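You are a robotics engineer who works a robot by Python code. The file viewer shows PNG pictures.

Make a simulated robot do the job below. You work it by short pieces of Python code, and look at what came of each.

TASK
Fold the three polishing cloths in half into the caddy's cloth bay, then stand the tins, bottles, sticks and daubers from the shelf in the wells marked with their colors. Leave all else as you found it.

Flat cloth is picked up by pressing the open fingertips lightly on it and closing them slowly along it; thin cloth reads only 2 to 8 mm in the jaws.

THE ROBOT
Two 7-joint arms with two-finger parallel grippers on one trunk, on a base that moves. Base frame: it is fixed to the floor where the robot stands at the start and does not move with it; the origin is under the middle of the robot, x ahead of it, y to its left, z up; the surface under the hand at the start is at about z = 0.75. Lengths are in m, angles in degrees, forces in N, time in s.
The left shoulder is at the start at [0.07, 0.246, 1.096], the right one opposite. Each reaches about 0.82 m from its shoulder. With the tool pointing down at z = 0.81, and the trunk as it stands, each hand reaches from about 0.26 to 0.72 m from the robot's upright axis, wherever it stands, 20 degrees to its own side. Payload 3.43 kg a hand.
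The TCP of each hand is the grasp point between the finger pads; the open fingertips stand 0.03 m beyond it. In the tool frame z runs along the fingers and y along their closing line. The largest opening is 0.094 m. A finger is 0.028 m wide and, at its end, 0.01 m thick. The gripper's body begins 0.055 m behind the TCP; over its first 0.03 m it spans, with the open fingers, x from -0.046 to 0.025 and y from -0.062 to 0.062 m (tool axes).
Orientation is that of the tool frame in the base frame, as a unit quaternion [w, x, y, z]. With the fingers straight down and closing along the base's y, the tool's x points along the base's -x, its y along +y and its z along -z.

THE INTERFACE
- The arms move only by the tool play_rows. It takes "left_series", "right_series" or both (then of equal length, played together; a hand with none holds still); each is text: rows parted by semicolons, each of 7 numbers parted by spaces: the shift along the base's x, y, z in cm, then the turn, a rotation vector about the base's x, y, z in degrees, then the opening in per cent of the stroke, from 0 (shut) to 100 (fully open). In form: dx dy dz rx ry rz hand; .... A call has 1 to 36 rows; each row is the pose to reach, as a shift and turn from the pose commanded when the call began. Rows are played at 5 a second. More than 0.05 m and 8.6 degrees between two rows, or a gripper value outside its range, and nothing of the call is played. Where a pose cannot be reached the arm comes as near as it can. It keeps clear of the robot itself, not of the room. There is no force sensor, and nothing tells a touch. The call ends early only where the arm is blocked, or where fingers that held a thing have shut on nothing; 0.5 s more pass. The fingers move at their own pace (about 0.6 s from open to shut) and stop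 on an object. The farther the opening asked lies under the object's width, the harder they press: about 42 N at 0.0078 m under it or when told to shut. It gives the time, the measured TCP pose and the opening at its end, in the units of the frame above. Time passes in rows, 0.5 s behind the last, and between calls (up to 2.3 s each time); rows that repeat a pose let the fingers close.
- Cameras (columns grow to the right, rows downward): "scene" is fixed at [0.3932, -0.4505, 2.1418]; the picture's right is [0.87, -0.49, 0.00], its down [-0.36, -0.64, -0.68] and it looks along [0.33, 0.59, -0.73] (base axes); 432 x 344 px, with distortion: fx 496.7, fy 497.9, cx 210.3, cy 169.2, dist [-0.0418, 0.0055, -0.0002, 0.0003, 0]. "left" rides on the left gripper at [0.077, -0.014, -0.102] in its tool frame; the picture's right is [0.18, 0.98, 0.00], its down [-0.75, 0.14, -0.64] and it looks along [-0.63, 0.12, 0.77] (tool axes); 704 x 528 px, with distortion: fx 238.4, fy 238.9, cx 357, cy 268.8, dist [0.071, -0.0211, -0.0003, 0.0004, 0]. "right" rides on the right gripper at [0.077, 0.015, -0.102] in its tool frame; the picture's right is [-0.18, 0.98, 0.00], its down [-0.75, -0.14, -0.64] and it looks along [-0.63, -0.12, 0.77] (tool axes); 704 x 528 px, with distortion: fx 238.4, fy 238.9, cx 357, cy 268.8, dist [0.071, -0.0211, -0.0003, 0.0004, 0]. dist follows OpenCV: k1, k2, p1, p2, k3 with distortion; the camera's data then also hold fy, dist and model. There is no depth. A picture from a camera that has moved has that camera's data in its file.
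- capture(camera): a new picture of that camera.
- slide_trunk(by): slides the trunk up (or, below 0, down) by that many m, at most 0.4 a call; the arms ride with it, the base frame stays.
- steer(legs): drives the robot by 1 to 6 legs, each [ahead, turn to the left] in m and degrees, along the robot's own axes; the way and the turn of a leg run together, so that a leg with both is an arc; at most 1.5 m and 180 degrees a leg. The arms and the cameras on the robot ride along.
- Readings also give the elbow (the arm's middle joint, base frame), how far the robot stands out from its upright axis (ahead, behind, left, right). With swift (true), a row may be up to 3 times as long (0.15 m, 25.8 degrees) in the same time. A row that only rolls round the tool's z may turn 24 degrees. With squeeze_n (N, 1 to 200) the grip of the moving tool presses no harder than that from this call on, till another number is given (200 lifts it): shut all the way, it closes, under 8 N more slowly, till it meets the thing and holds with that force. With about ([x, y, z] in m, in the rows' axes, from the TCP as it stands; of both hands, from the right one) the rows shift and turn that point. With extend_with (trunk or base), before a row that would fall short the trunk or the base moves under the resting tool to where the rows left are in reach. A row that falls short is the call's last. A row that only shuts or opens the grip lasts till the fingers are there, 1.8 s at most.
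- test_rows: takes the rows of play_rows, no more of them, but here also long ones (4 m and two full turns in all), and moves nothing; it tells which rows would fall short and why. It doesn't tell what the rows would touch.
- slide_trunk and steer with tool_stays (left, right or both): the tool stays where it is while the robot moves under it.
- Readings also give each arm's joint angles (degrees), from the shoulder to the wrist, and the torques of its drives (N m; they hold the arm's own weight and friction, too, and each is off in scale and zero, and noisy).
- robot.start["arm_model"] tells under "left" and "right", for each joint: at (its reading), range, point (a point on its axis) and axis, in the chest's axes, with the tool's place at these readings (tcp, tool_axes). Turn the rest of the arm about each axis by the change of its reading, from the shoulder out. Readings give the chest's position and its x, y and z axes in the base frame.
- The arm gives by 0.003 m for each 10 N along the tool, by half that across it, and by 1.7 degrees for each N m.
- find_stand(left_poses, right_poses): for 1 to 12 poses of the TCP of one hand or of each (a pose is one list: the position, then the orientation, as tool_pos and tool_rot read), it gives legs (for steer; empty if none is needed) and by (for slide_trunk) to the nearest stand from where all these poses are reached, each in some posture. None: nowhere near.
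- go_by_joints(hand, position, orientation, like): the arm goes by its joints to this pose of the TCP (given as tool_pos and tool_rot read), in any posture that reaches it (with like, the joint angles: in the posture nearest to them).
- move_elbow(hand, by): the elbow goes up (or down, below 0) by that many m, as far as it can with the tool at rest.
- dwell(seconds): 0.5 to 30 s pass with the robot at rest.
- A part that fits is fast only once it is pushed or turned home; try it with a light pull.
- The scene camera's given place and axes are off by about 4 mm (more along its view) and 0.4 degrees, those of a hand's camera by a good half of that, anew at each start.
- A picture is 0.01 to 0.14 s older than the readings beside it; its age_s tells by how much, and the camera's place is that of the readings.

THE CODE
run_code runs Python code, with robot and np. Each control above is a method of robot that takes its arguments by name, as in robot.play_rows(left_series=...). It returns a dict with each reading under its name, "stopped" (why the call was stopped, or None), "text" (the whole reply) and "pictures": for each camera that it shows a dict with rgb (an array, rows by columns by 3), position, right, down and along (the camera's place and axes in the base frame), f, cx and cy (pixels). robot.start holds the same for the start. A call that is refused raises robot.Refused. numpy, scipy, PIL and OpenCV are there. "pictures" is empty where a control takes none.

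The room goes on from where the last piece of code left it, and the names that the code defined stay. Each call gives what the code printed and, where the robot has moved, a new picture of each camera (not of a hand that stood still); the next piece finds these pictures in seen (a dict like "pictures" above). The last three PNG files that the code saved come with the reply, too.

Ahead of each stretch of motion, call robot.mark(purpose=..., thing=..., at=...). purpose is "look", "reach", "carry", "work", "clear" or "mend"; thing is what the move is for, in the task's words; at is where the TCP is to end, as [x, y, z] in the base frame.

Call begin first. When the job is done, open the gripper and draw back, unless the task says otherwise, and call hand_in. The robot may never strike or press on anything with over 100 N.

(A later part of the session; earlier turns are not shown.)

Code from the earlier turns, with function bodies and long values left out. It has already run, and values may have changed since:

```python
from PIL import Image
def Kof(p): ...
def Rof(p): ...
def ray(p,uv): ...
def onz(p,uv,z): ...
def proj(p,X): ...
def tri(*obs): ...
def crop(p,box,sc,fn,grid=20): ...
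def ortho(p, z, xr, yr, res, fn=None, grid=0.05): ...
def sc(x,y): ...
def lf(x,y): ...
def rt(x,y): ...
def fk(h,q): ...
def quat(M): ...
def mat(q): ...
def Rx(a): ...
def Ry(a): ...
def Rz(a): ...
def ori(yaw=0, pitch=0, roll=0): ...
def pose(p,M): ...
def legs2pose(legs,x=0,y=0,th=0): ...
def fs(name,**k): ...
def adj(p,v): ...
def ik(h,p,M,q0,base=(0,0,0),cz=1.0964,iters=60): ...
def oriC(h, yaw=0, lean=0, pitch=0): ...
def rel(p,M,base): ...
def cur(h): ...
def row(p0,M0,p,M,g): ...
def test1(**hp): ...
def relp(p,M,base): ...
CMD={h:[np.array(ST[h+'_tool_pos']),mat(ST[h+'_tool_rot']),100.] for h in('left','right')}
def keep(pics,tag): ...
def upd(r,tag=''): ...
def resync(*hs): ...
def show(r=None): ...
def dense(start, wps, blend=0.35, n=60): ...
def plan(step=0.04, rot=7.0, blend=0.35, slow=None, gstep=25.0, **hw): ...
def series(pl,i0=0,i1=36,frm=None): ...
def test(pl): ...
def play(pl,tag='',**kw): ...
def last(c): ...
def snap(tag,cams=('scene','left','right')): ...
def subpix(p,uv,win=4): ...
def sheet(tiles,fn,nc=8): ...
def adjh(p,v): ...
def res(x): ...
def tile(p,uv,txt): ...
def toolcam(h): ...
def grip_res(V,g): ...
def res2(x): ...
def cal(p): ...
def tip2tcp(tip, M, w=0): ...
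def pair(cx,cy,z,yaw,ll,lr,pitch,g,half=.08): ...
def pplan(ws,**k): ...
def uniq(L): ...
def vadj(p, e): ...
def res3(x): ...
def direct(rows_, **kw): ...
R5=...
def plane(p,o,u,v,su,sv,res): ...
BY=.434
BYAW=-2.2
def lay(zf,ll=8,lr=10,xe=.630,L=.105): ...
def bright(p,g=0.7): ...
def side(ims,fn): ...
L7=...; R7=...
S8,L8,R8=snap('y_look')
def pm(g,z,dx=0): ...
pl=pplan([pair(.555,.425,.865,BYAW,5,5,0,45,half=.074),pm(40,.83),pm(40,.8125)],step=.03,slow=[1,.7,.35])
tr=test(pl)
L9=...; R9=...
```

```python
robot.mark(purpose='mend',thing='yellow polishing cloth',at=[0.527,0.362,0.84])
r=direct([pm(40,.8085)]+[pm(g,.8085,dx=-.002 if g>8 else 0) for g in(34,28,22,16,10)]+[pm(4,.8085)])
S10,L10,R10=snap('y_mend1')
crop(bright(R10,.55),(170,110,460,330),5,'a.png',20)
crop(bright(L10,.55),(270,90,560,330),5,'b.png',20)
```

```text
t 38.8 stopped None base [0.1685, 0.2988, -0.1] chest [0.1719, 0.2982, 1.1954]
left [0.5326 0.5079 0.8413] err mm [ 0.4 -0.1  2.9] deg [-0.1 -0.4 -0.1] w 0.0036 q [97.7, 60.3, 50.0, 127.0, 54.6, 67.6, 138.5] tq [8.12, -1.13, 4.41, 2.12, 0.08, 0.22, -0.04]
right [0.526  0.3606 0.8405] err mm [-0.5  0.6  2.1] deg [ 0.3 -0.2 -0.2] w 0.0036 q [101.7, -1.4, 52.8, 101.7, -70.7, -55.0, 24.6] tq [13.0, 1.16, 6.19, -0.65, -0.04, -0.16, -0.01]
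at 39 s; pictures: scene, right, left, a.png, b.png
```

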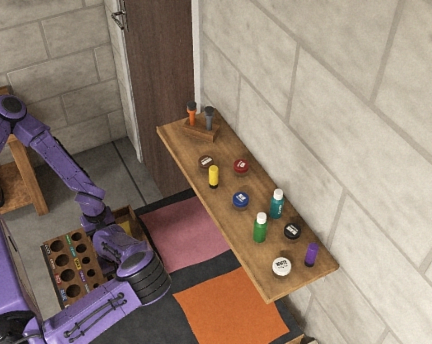

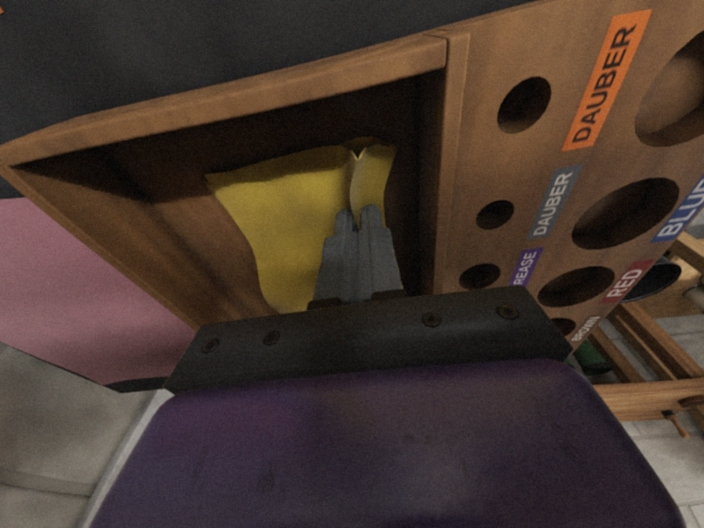

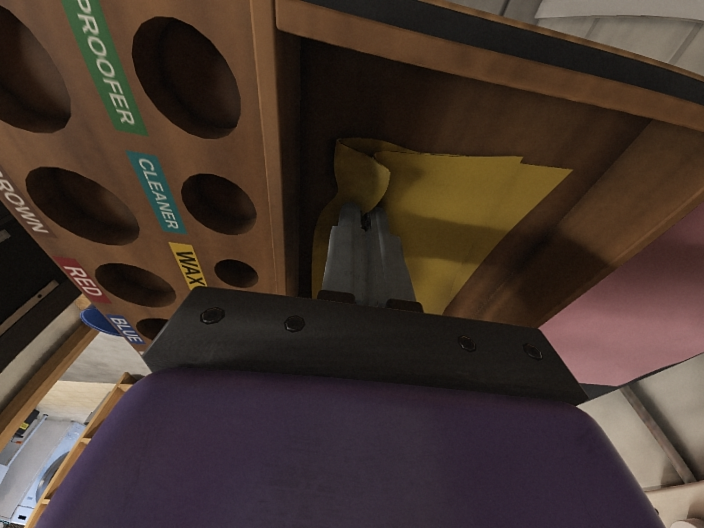

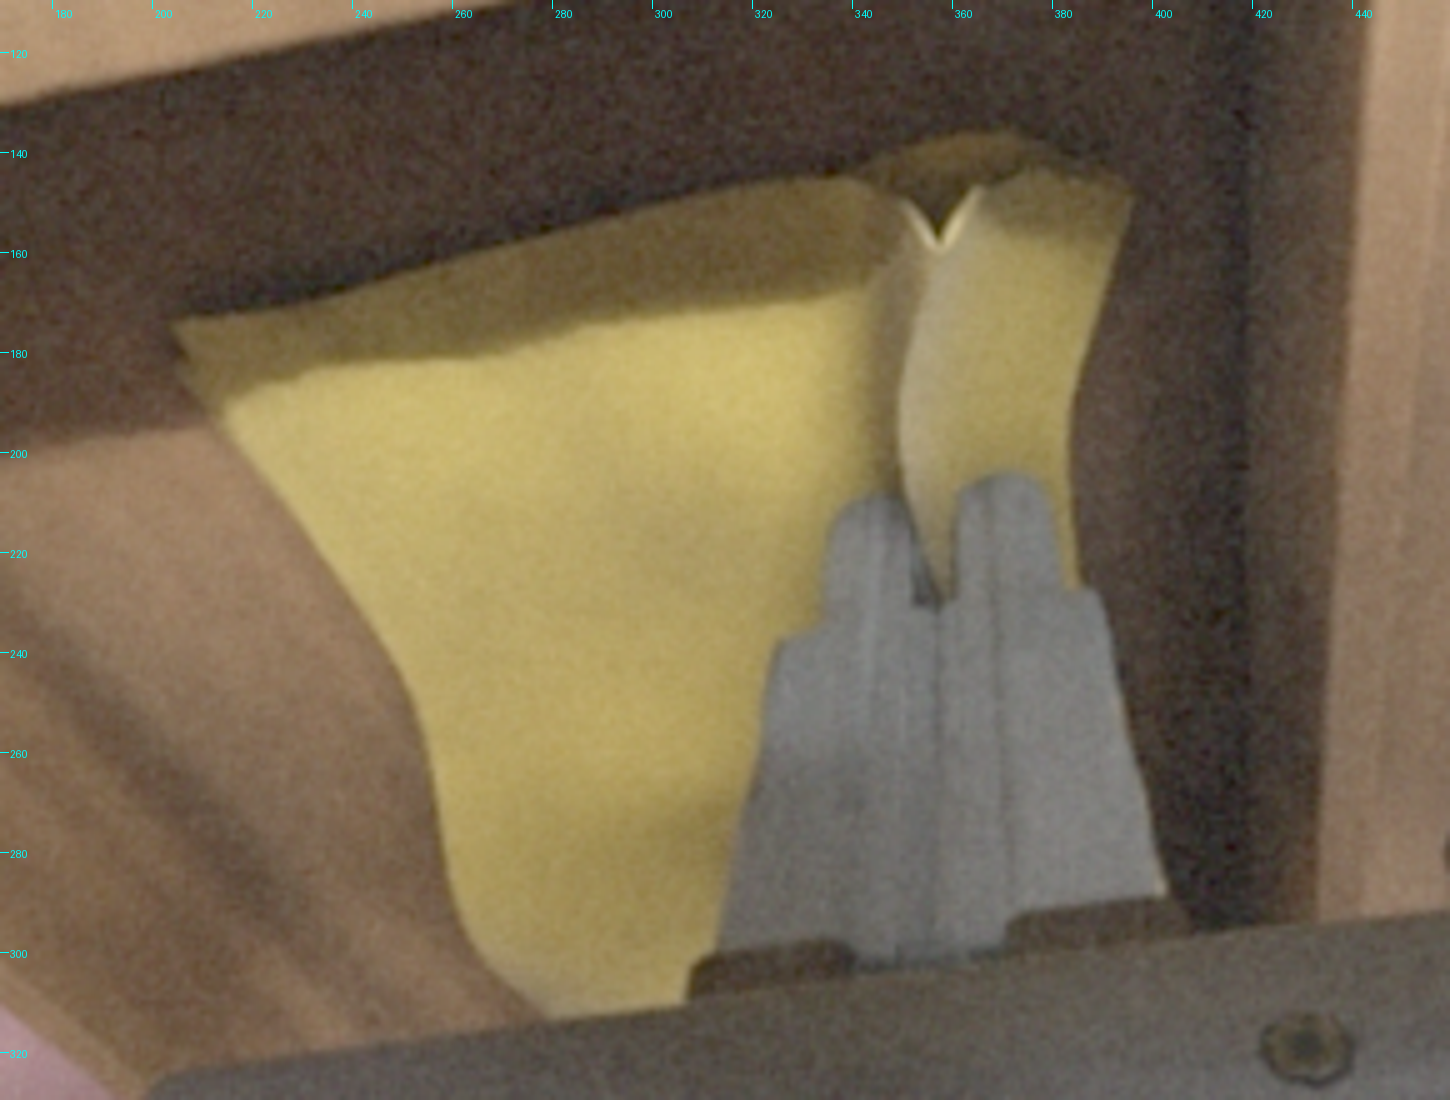

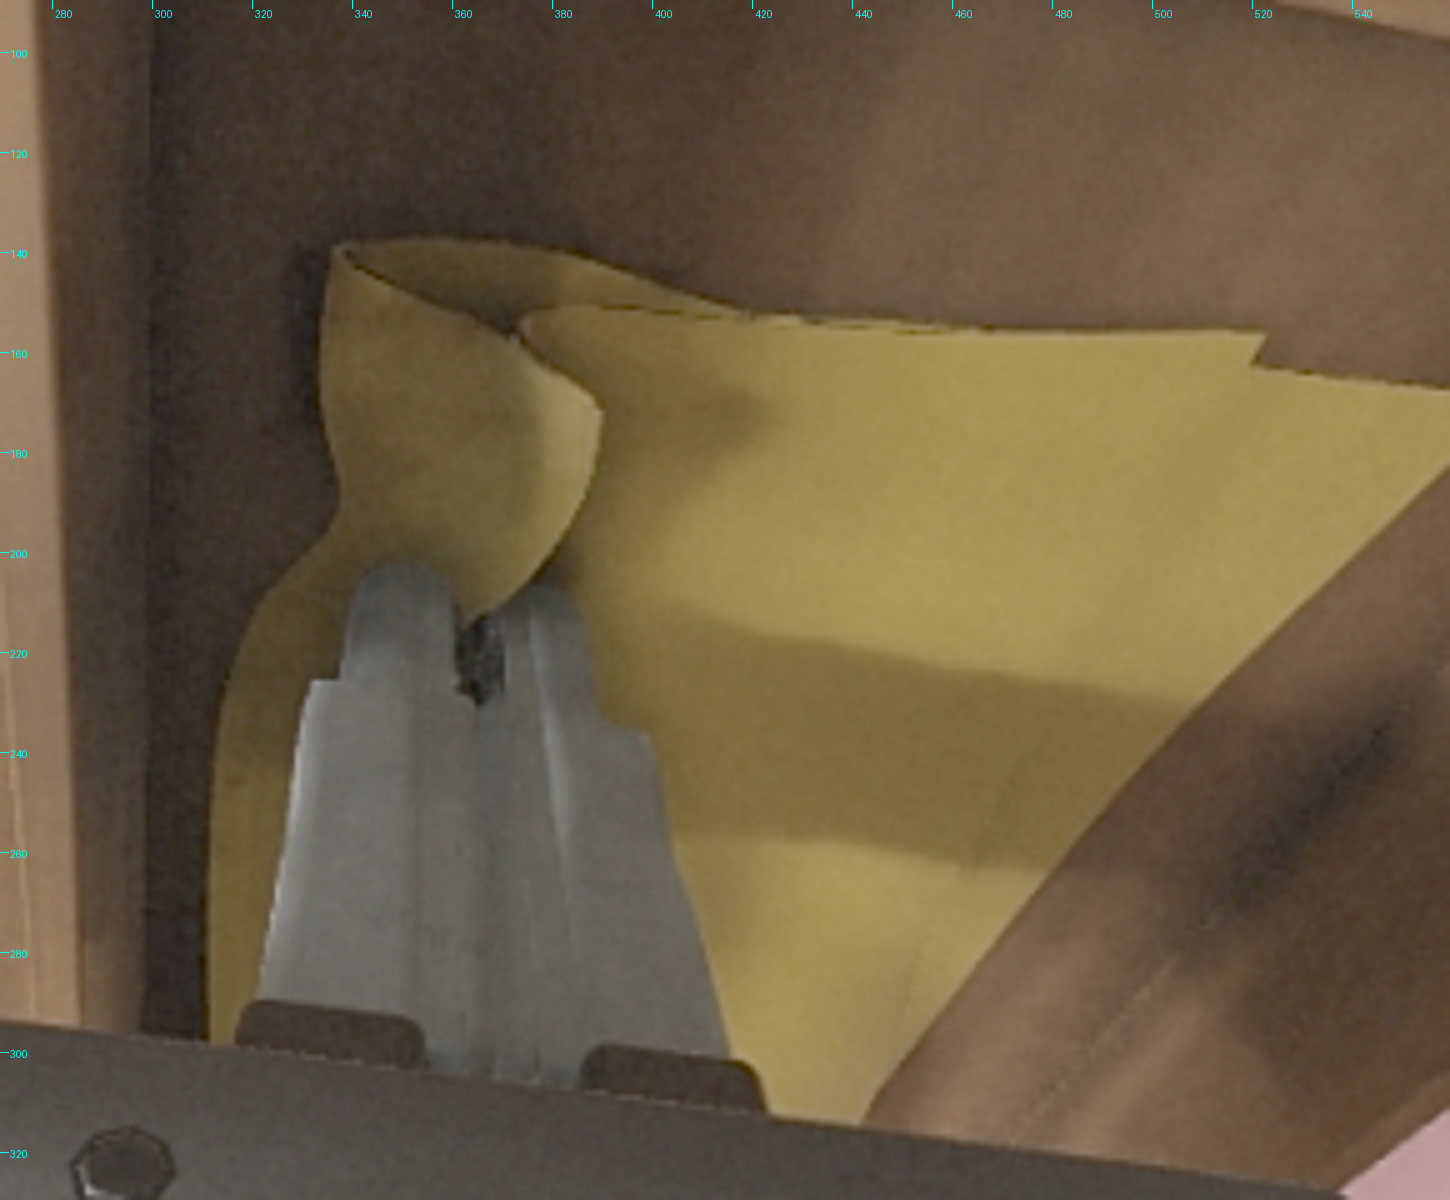

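```python
def pq(x,z,pitch=0,g=0,ll=5,lr=6,half=.072): return pair(x,BY+(.569-x)*.0384+.001,z,BYAW,ll,lr,pitch,g,half=half)
robot.mark(purpose='mend',thing='yellow polishing cloth',at=[0.68,0.36,1.03])
first=[pm(0,.8085,dx=.002)]*2
save={h:list(CMD[h]) for h in CMD}
for h in CMD: CMD[h]=list(first[-1][h])
pl=pplan([pq(.535,.85,0),pq(.60,.975,8),pq(.64,1.005,14),pq(.685,1.0,15)],step=.03,slow=[.7,1,1,.8])
CMD.update(save)
for h in pl: pl[h]=[f[h] for f in first]+pl[h]
tr=test(pl); print(tr)
if 'every' in tr[1]:
    play(pl); S11,L11,R11=snap('y_mend2')
    side([Image.fromarray(bright(p,.7)['rgb']).crop((260,30,460,260)).resize((700,805),Image.BICUBIC) for p in(L11,R11)],'a.png')
```

```text
(14, 'every row is in reach')
t 42.4 stopped None base [0.1685, 0.2988, -0.1] chest [0.1722, 0.2985, 1.1963]
left [0.6797 0.5053 1.0296] err mm [-0.4 -0.1  0.7] deg [-0.2  0.2 -0.2] w 0.0015 q [116.4, 56.8, 62.8, 114.3, 69.8, 79.0, 120.4] tq [11.56, -2.4, 7.57, -1.58, -0.39, -0.11, -0.02]
right [0.6742 0.3558 1.03  ] err mm [-0.2  0.   1.2] deg [ 0.   0.1 -0.1] w 0.0017 q [117.2, 7.2, 64.0, 91.8, -56.9, -70.9, 10.2] tq [15.6, 3.17, 7.77, -4.52, -0.45, -0.26, -0.16]
at 43 s; pictures: scene, right, left, a.png
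```

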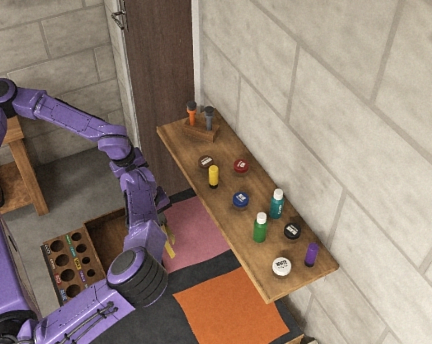

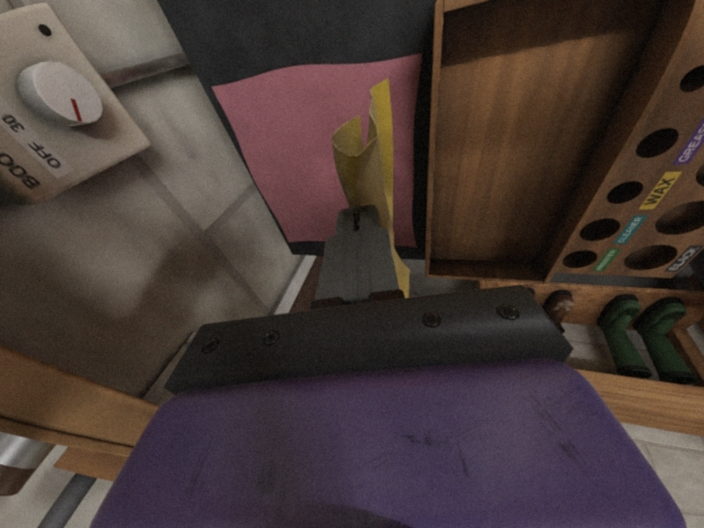

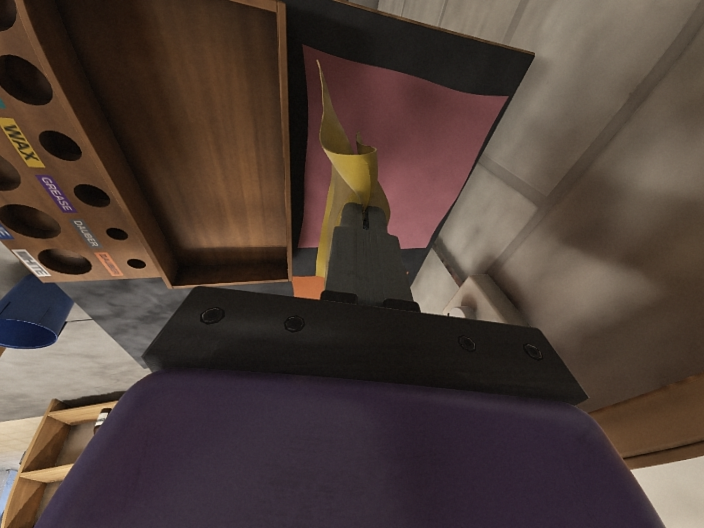

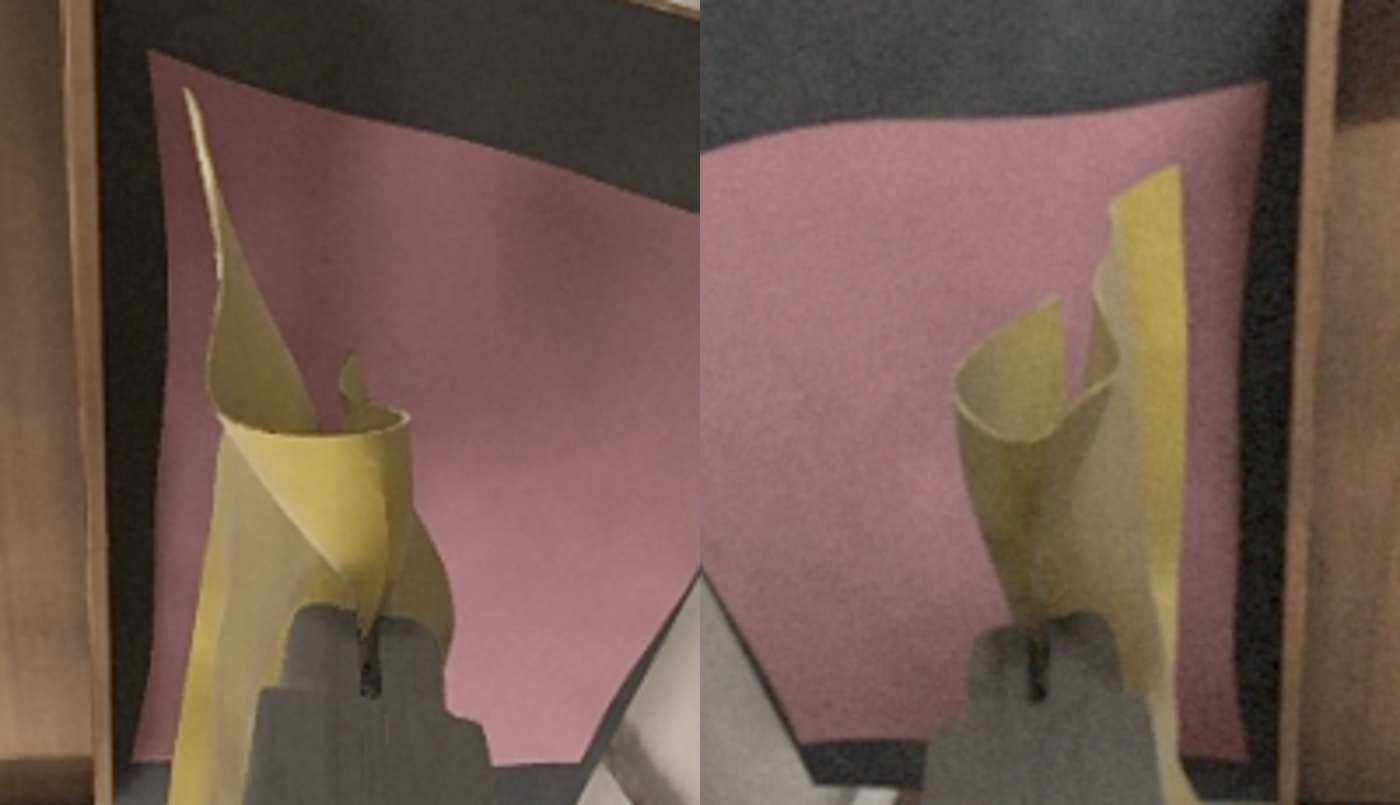

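```python
def ony(p,uv,y):
    o,d=ray(p,uv); return o+d*(y-o[1])/d[1]
def onx(p,uv,x):
    o,d=ray(p,uv); return o+d*(x-o[0])/d[0]
crop(bright(R11,.6),(360,190,440,320),8,'a.png',10); crop(bright(L11,.6),(290,190,370,320),8,'b.png',10)
crop(S11,(120,200,200,280),10,'c.png',10)
for x_ in(.675,.685,.695): print(x_,onx(cal(S11),(173,256),x_))
for y in(.55,.56,.565): print('L long',ony(cal(L11),(313,55),y),'short',ony(cal(L11),(360,130),y-.01))
for y in(.305,.31,.32): print('R long',ony(cal(R11),(396,77),y),'kink',ony(cal(R11),(378,88),y),'short',ony(cal(R11),(361,115),y+.01))
print(tri((cal(L11),(319,60)),(cal(R11),(410,272))))
```

```text
0.675 [0.675  0.2928 0.9098]
0.685 [0.685  0.3189 0.8665]
0.695 [0.695  0.345  0.8233]
L long [0.6872 0.55   0.7656] short [0.6929 0.54   0.9541]
L long [0.6757 0.56   0.8585] short [0.6826 0.55   0.9878]
L long [0.67   0.565  0.9049] short [0.6775 0.555  1.0046]
R long [0.6659 0.305  0.9131] kink [0.6745 0.305  0.9322] short [0.6858 0.315  0.9413]
R long [0.6706 0.31   0.8827] kink [0.6805 0.31   0.9046] short [0.6917 0.32   0.9211]
R long [0.68   0.32   0.8218] kink [0.6925 0.32   0.8495] short [0.7035 0.33   0.8807]
(array([0.6787, 0.5578, 0.8588]), [0.0017, 0.0017])
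at 43 s; pictures: a.png, b.png, c.png
```

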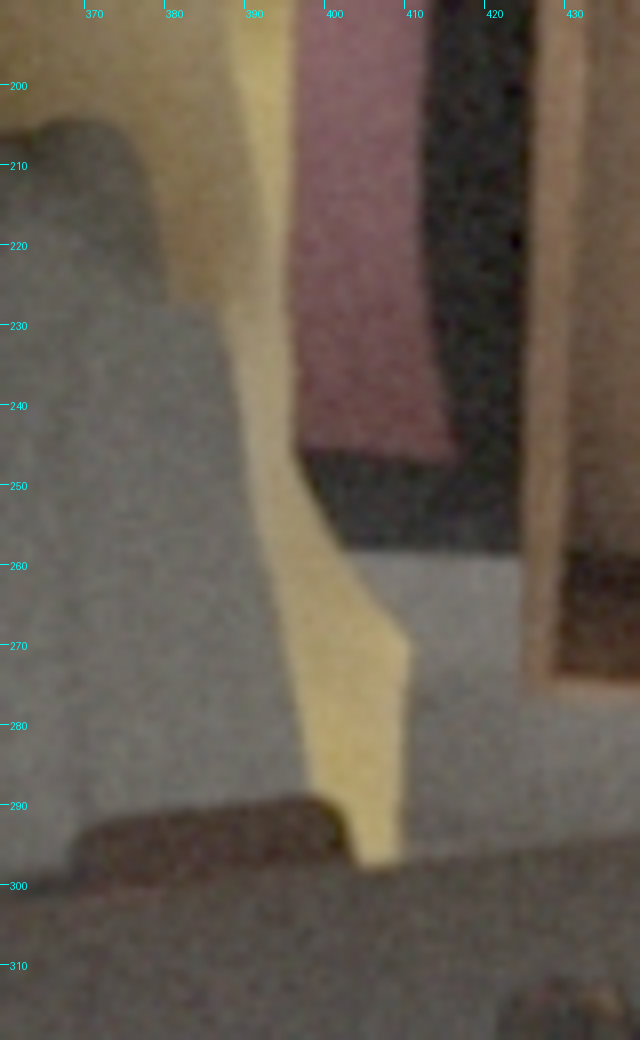

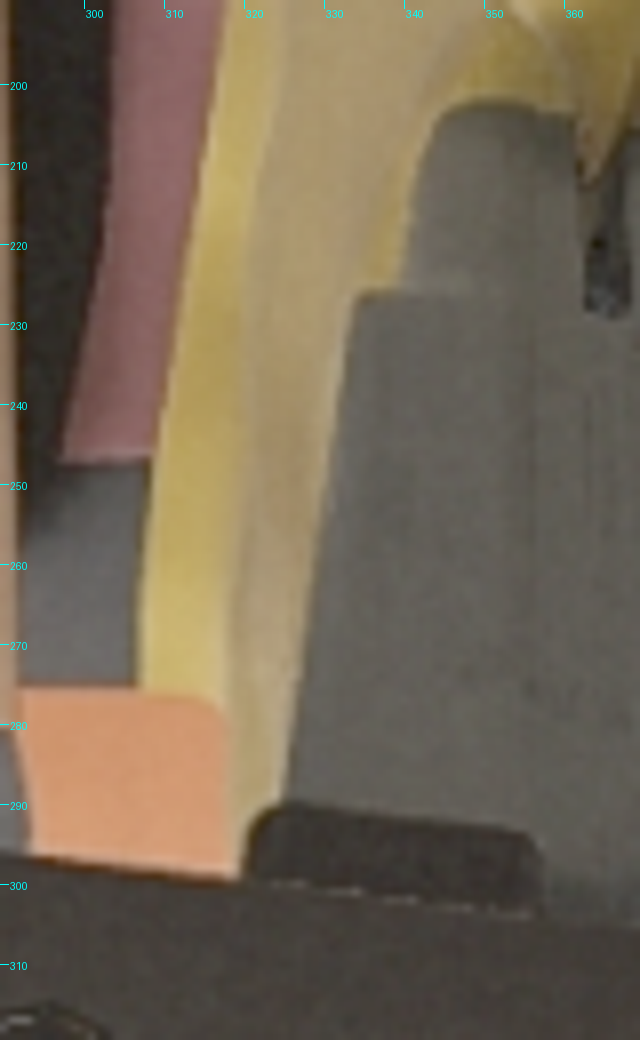

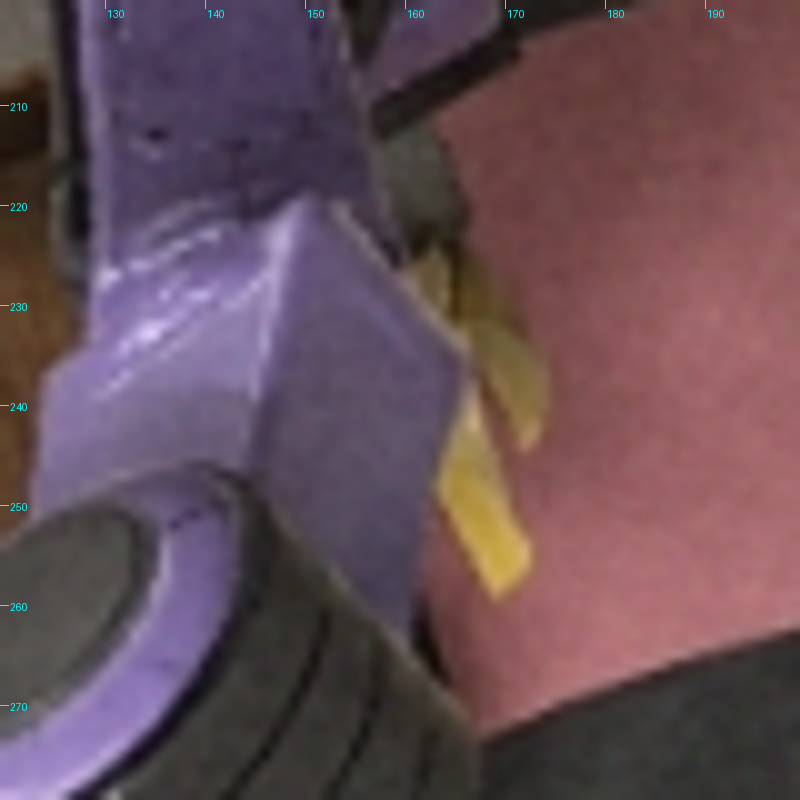

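```python
print('before',onz(cal(L9),(552,158),.81),'after top',onz(cal(L10),(522.5,156),.81),'after under',onz(cal(L10),(571,169),.809))
side([ortho(bright(cal(p)),.81,(.48,.66),(.40,.60),.0004,grid=.02) for p in(L9,L10)],'a.png')
side([ortho(bright(cal(p)),.81,(.48,.66),(.27,.47),.0004,grid=.02) for p in(R9,R10)],'b.png')
```

```text
before [0.6351 0.5569 0.81  ] after top [0.6049 0.5552 0.81  ] after under [0.633 0.552 0.809]
at 43 s; pictures: a.png, b.png
```

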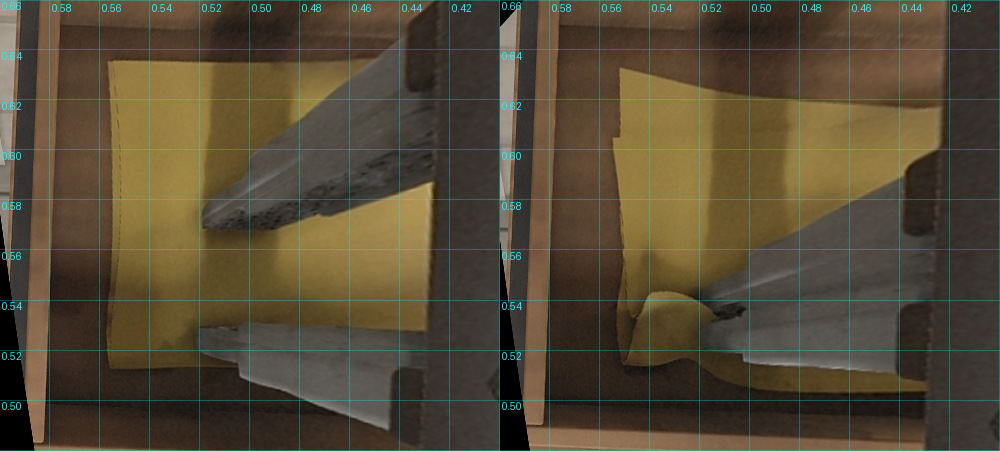

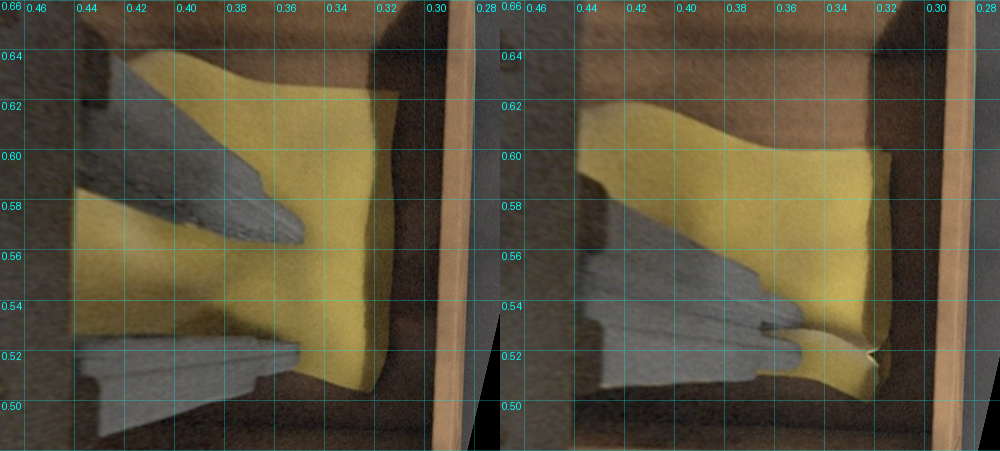

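```python
pl=pplan([pq(.68,.968,15),pq(.61,.925,15),pq(.555,.88,13),pq(.528,.856,10)],step=.018,slow=[1,1,.8,.6]); tr=test(pl); print(tr)
if 'every' in tr[1]:
    robot.mark(purpose='mend',thing='yellow polishing cloth',at=[float(v) for v in pl['right'][-1][0]])
    play(pl); S12,L12,R12=snap('y_mend3')
    crop(bright(R12,.55),(170,70,460,330),4,'a.png',20)
    crop(bright(L12,.55),(280,60,580,330),4,'b.png',20)
```

```text
(16, 'every row is in reach')
t 47.9 stopped None base [0.1685, 0.2988, -0.1] chest [0.1723, 0.2986, 1.1963]
left [0.5257 0.5119 0.8858] err mm [0.  0.6 0.4] deg [ 0.1 -0.3 -0.2] w 0.0015 q [104.8, 69.9, 47.7, 138.6, 43.0, 70.0, 142.5] tq [7.95, -1.54, 6.06, 2.44, -0.24, 0.12, -0.02]
right [0.5198 0.3625 0.8861] err mm [-0.1  0.8  0.7] deg [ 0.2 -0.  -0.3] w 0.0017 q [111.2, -2.0, 54.5, 111.9, -80.8, -55.5, 40.1] tq [12.21, 2.48, 6.58, -2.02, -0.15, -0.22, -0.08]
at 48 s; pictures: scene, right, left, a.png, b.png
```

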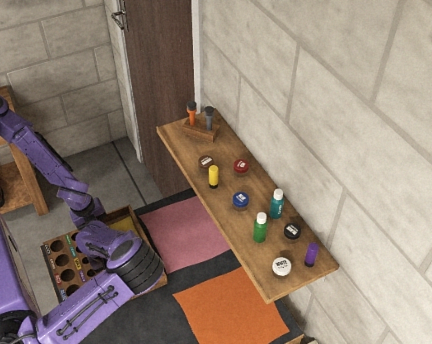

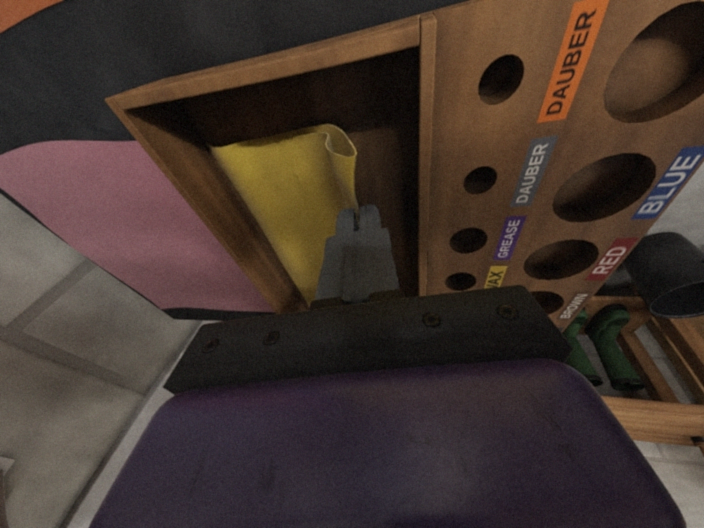

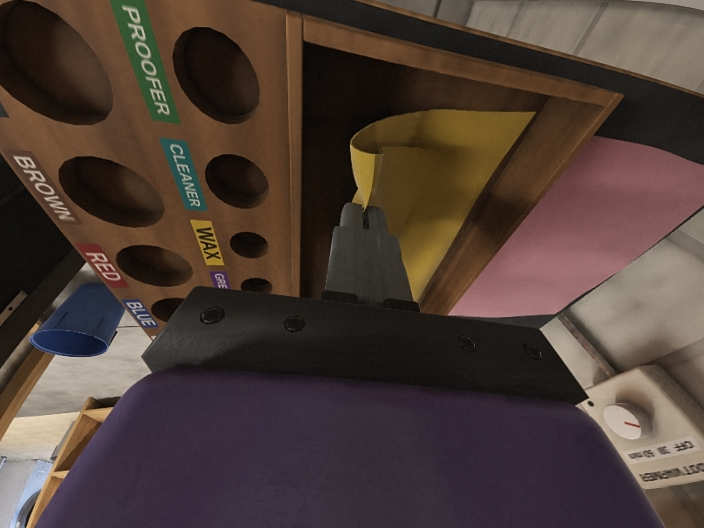

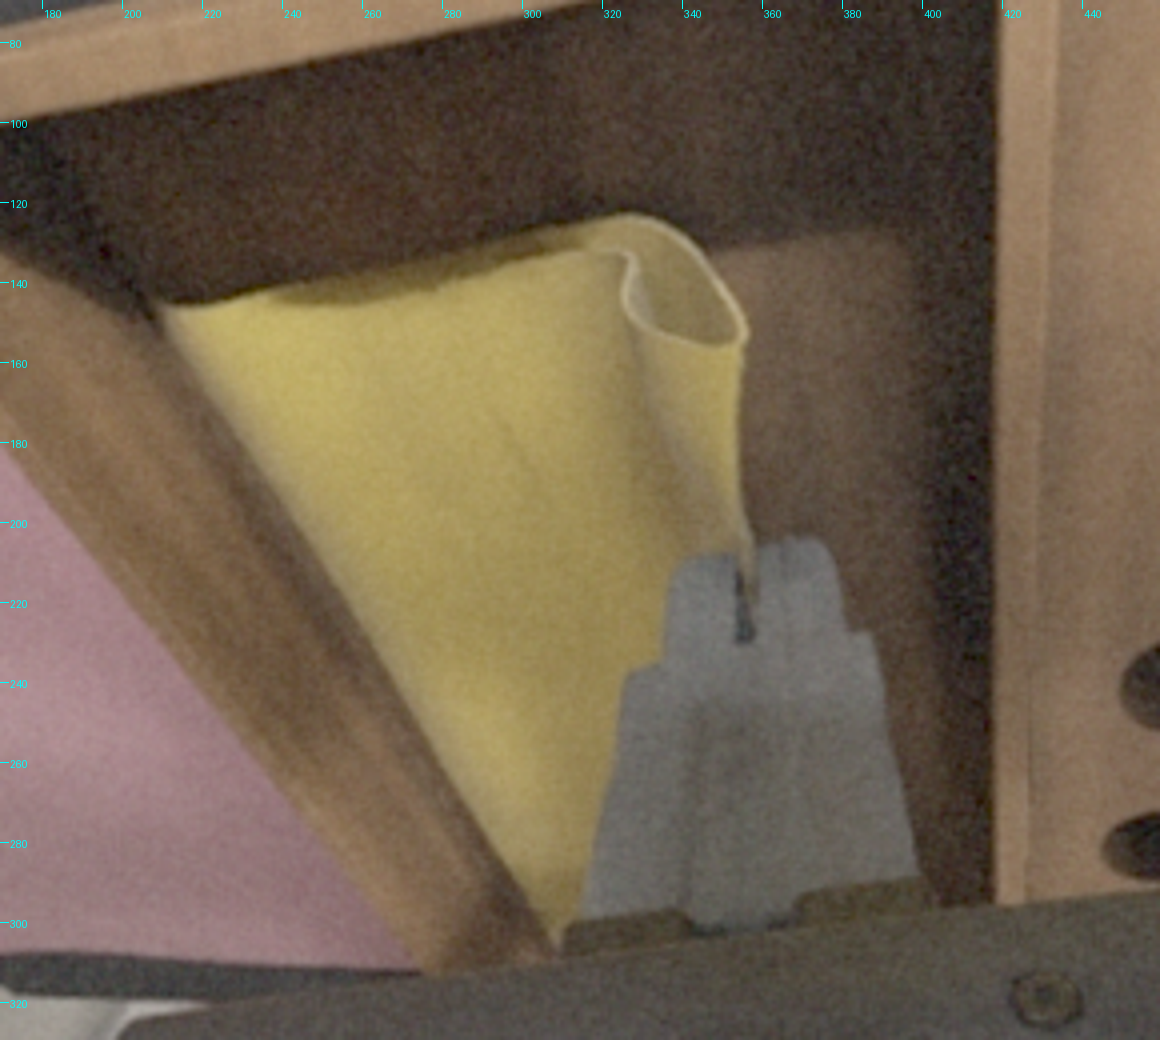

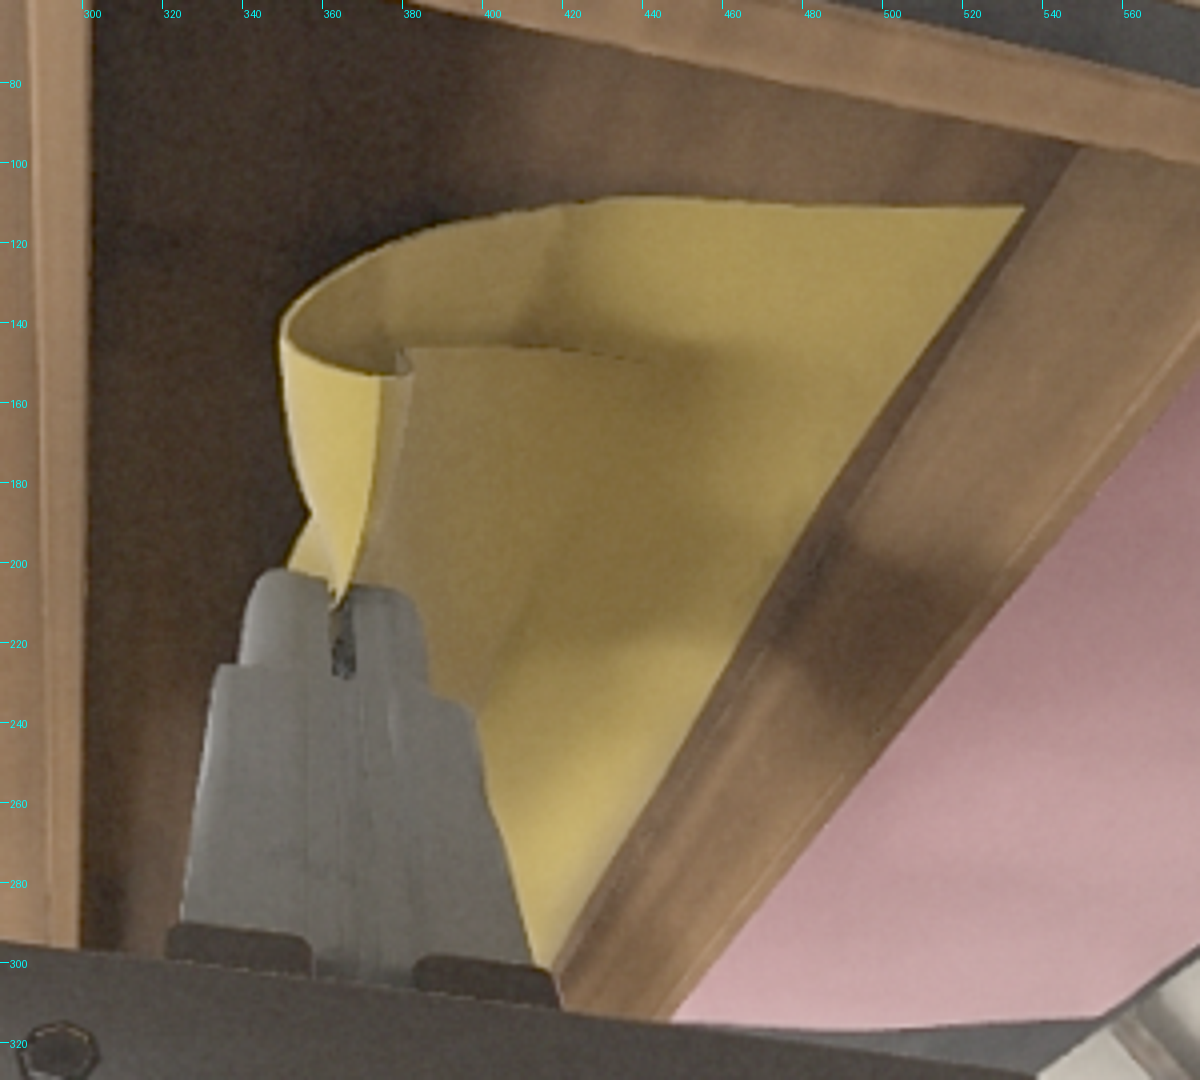

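```python
pl=pplan([pq(.555,.866,12),pq(.59,.866,14)],step=.012); tr=test(pl); print(tr)
if 'every' in tr[1]:
    robot.mark(purpose='mend',thing='yellow polishing cloth',at=[float(v) for v in pl['right'][-1][0]])
    play(pl); S13,L13,R13=snap('y_mend4')
    crop(bright(R13,.55),(220,70,460,330),4,'a.png',20)
    crop(bright(L13,.55),(260,60,520,330),4,'b.png',20)
```

```text
(7, 'every row is in reach')
t 49.9 stopped None base [0.1685, 0.2988, -0.1] chest [0.1723, 0.2986, 1.1969]
left [0.5855 0.5094 0.8955] err mm [-0.1  0.4  0.5] deg [-0.2  0.2 -0.2] w 0.0015 q [104.6, 64.3, 51.7, 129.8, 48.3, 66.3, 140.6] tq [9.78, -1.81, 6.53, 1.17, -0.24, 0.06, -0.04]
right [0.5799 0.3595 0.8956] err mm [-0.   0.1  0.7] deg [ 0.2 -0.  -0.2] w 0.0017 q [110.6, 0.2, 53.8, 105.4, -80.5, -56.1, 32.5] tq [14.34, 2.48, 6.41, -2.31, -0.26, -0.34, -0.03]
at 50 s; pictures: scene, right, left, a.png, b.png
```

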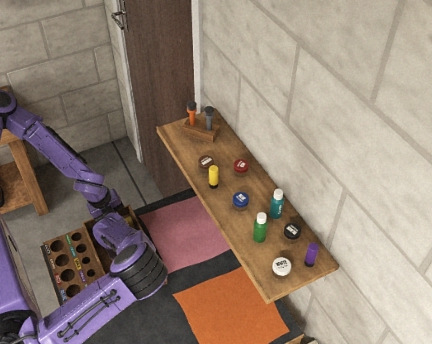

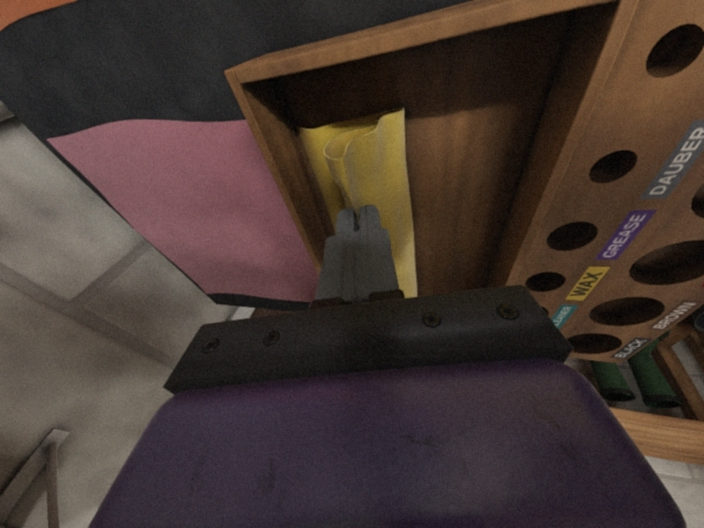

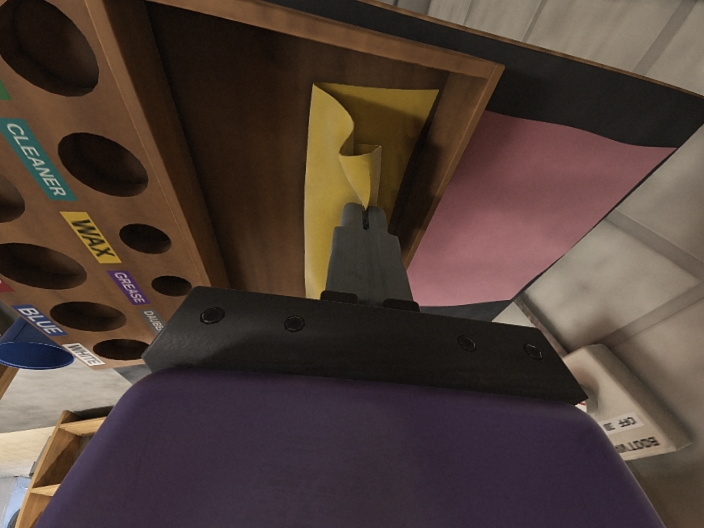

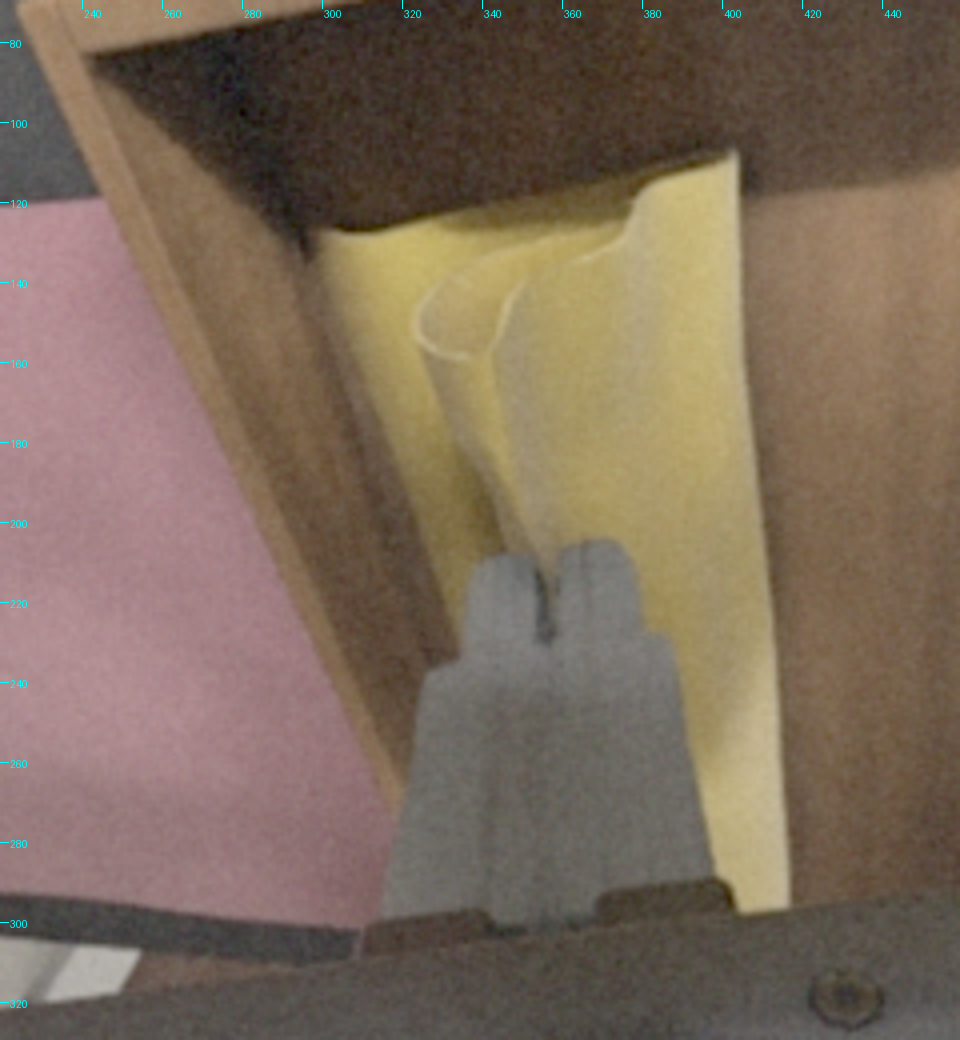

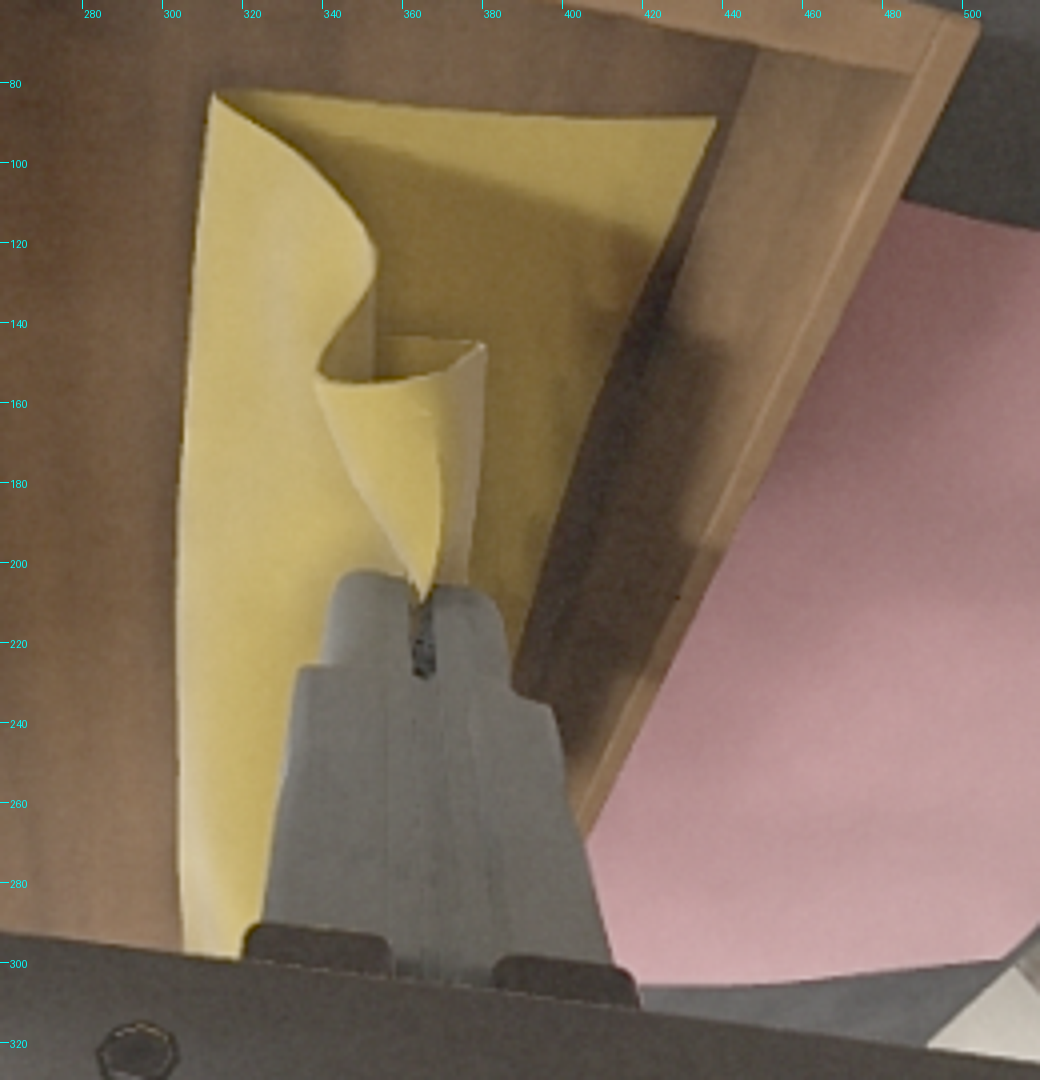

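```python
def pt(x,z,pitch=0,g=0,ll=5,lr=8,half=.072,y=.135): return pair(x,y,z,BYAW,ll,lr,pitch,g,half=half)
ws=[pq(.605,.97,8),pair(.58,.37,1.01,BYAW,6,8,0,0,half=.072),pair(.51,.17,1.005,BYAW,8,14,-12,0,half=.072),pt(.44,.953,-17,ll=8,lr=16),pt(.465,.935,-16,ll=8,lr=15),pt(.565,.84,-12,ll=6,lr=8),pt(.596,.812,-10,ll=5,lr=5)]
pl=pplan(ws,step=.035,slow=[.9,1,1,.8,.4,.55,.4]); tr=test(pl); print(tr)
if 'every' in tr[1]:
    robot.mark(purpose='mend',thing='yellow polishing cloth',at=[float(v) for v in pl['right'][-1][0]])
    play(pl); S14,L14,R14=snap('y_mend5')
```

```text
(29, 'every row is in reach')
t 56.4 stopped None base [0.1685, 0.2988, -0.1] chest [0.1721, 0.2982, 1.1956]
left [0.6037 0.2094 0.8427] err mm [-0.4  0.   1.3] deg [ 0.1 -0.2  0.1] w 0.0015 q [86.3, -0.8, 65.8, 74.2, 83.8, 76.0, 137.1] tq [14.72, -0.5, 5.84, -0.2, -0.01, 0.4, -0.07]
right [0.5983 0.0606 0.8425] err mm [-0.   0.4  1.1] deg [ 0.1  0.1 -0.2] w 0.0017 q [101.9, 51.1, 47.4, 106.3, -60.1, -68.3, -22.7] tq [13.66, -0.6, 7.33, -1.1, -0.13, -0.4, -0.08]
at 56 s; pictures: scene, right, left
```

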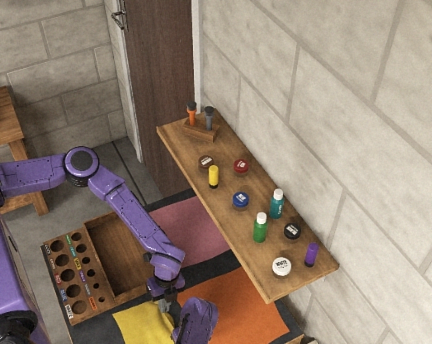

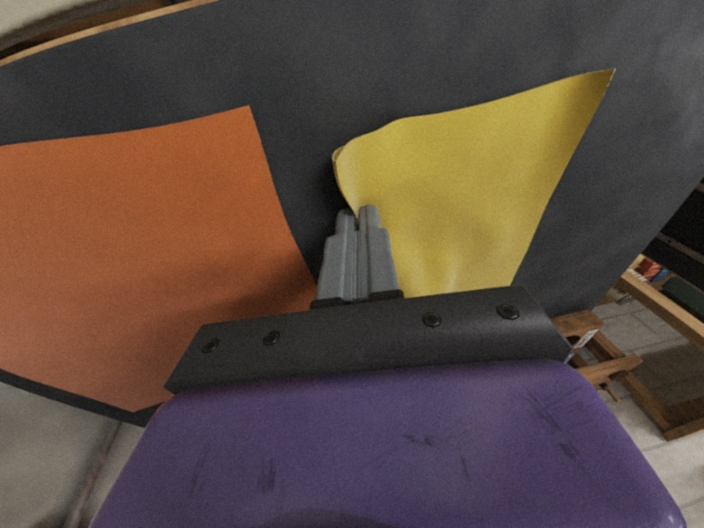

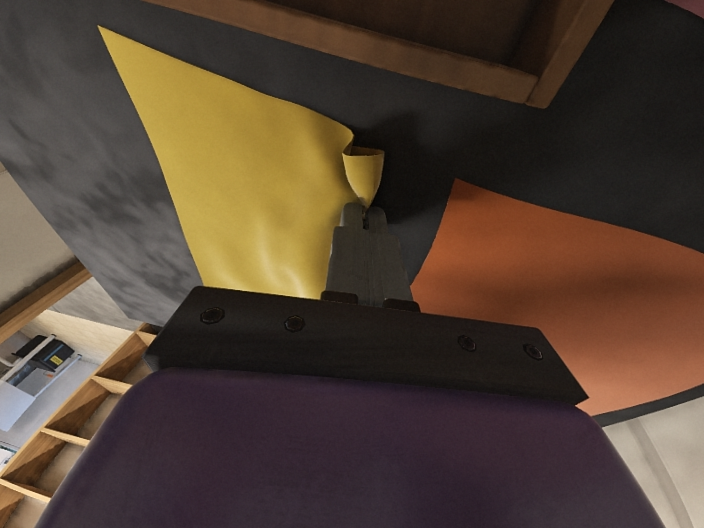

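```python
robot.mark(purpose='mend',thing='yellow polishing cloth',at=[0.58,0.06,0.87])
k=dict(ll=5,lr=5)
rows_=[pt(.599,.812,-10,18,**k),pt(.601,.813,-10,18,**k),pt(.607,.816,-10,18,**k),pt(.613,.822,-10,18,**k),pt(.615,.834,-8,22,**k),pt(.603,.845,-4,30,**k),pt(.588,.843,-1,38,ll=4,lr=4),pt(.582,.838,0,38,ll=3,lr=3)]
direct(rows_); S15,L15,R15=snap('y_mend6')
side([ortho(bright(cal(L15)),.802,(.42,.66),(.12,.30),.0003,grid=.02),ortho(bright(cal(R15)),.802,(.42,.66),(-.02,.16),.0003,grid=.02)],'c.png')
```

```text
t 58.7 stopped None base [0.1685, 0.2988, -0.1] chest [0.1724, 0.2982, 1.1971]
left [0.5846 0.2087 0.8688] err mm [-0.2  0.2  0.8] deg [-0.1 -0.1  0.1] w 0.0355 q [93.1, 0.4, 64.4, 87.8, 74.7, 72.4, 153.4] tq [14.45, -0.69, 7.23, -0.89, 0.05, 0.1, -0.05]
right [0.579  0.0617 0.8688] err mm [-0.2  0.2  0.8] deg [ 0.2 -0.1 -0.3] w 0.0357 q [108.2, 58.1, 44.7, 120.4, -77.2, -66.6, -9.9] tq [12.22, -1.74, 7.42, 0.88, 0.0, -0.1, -0.06]
at 59 s; pictures: scene, right, left, c.png
```

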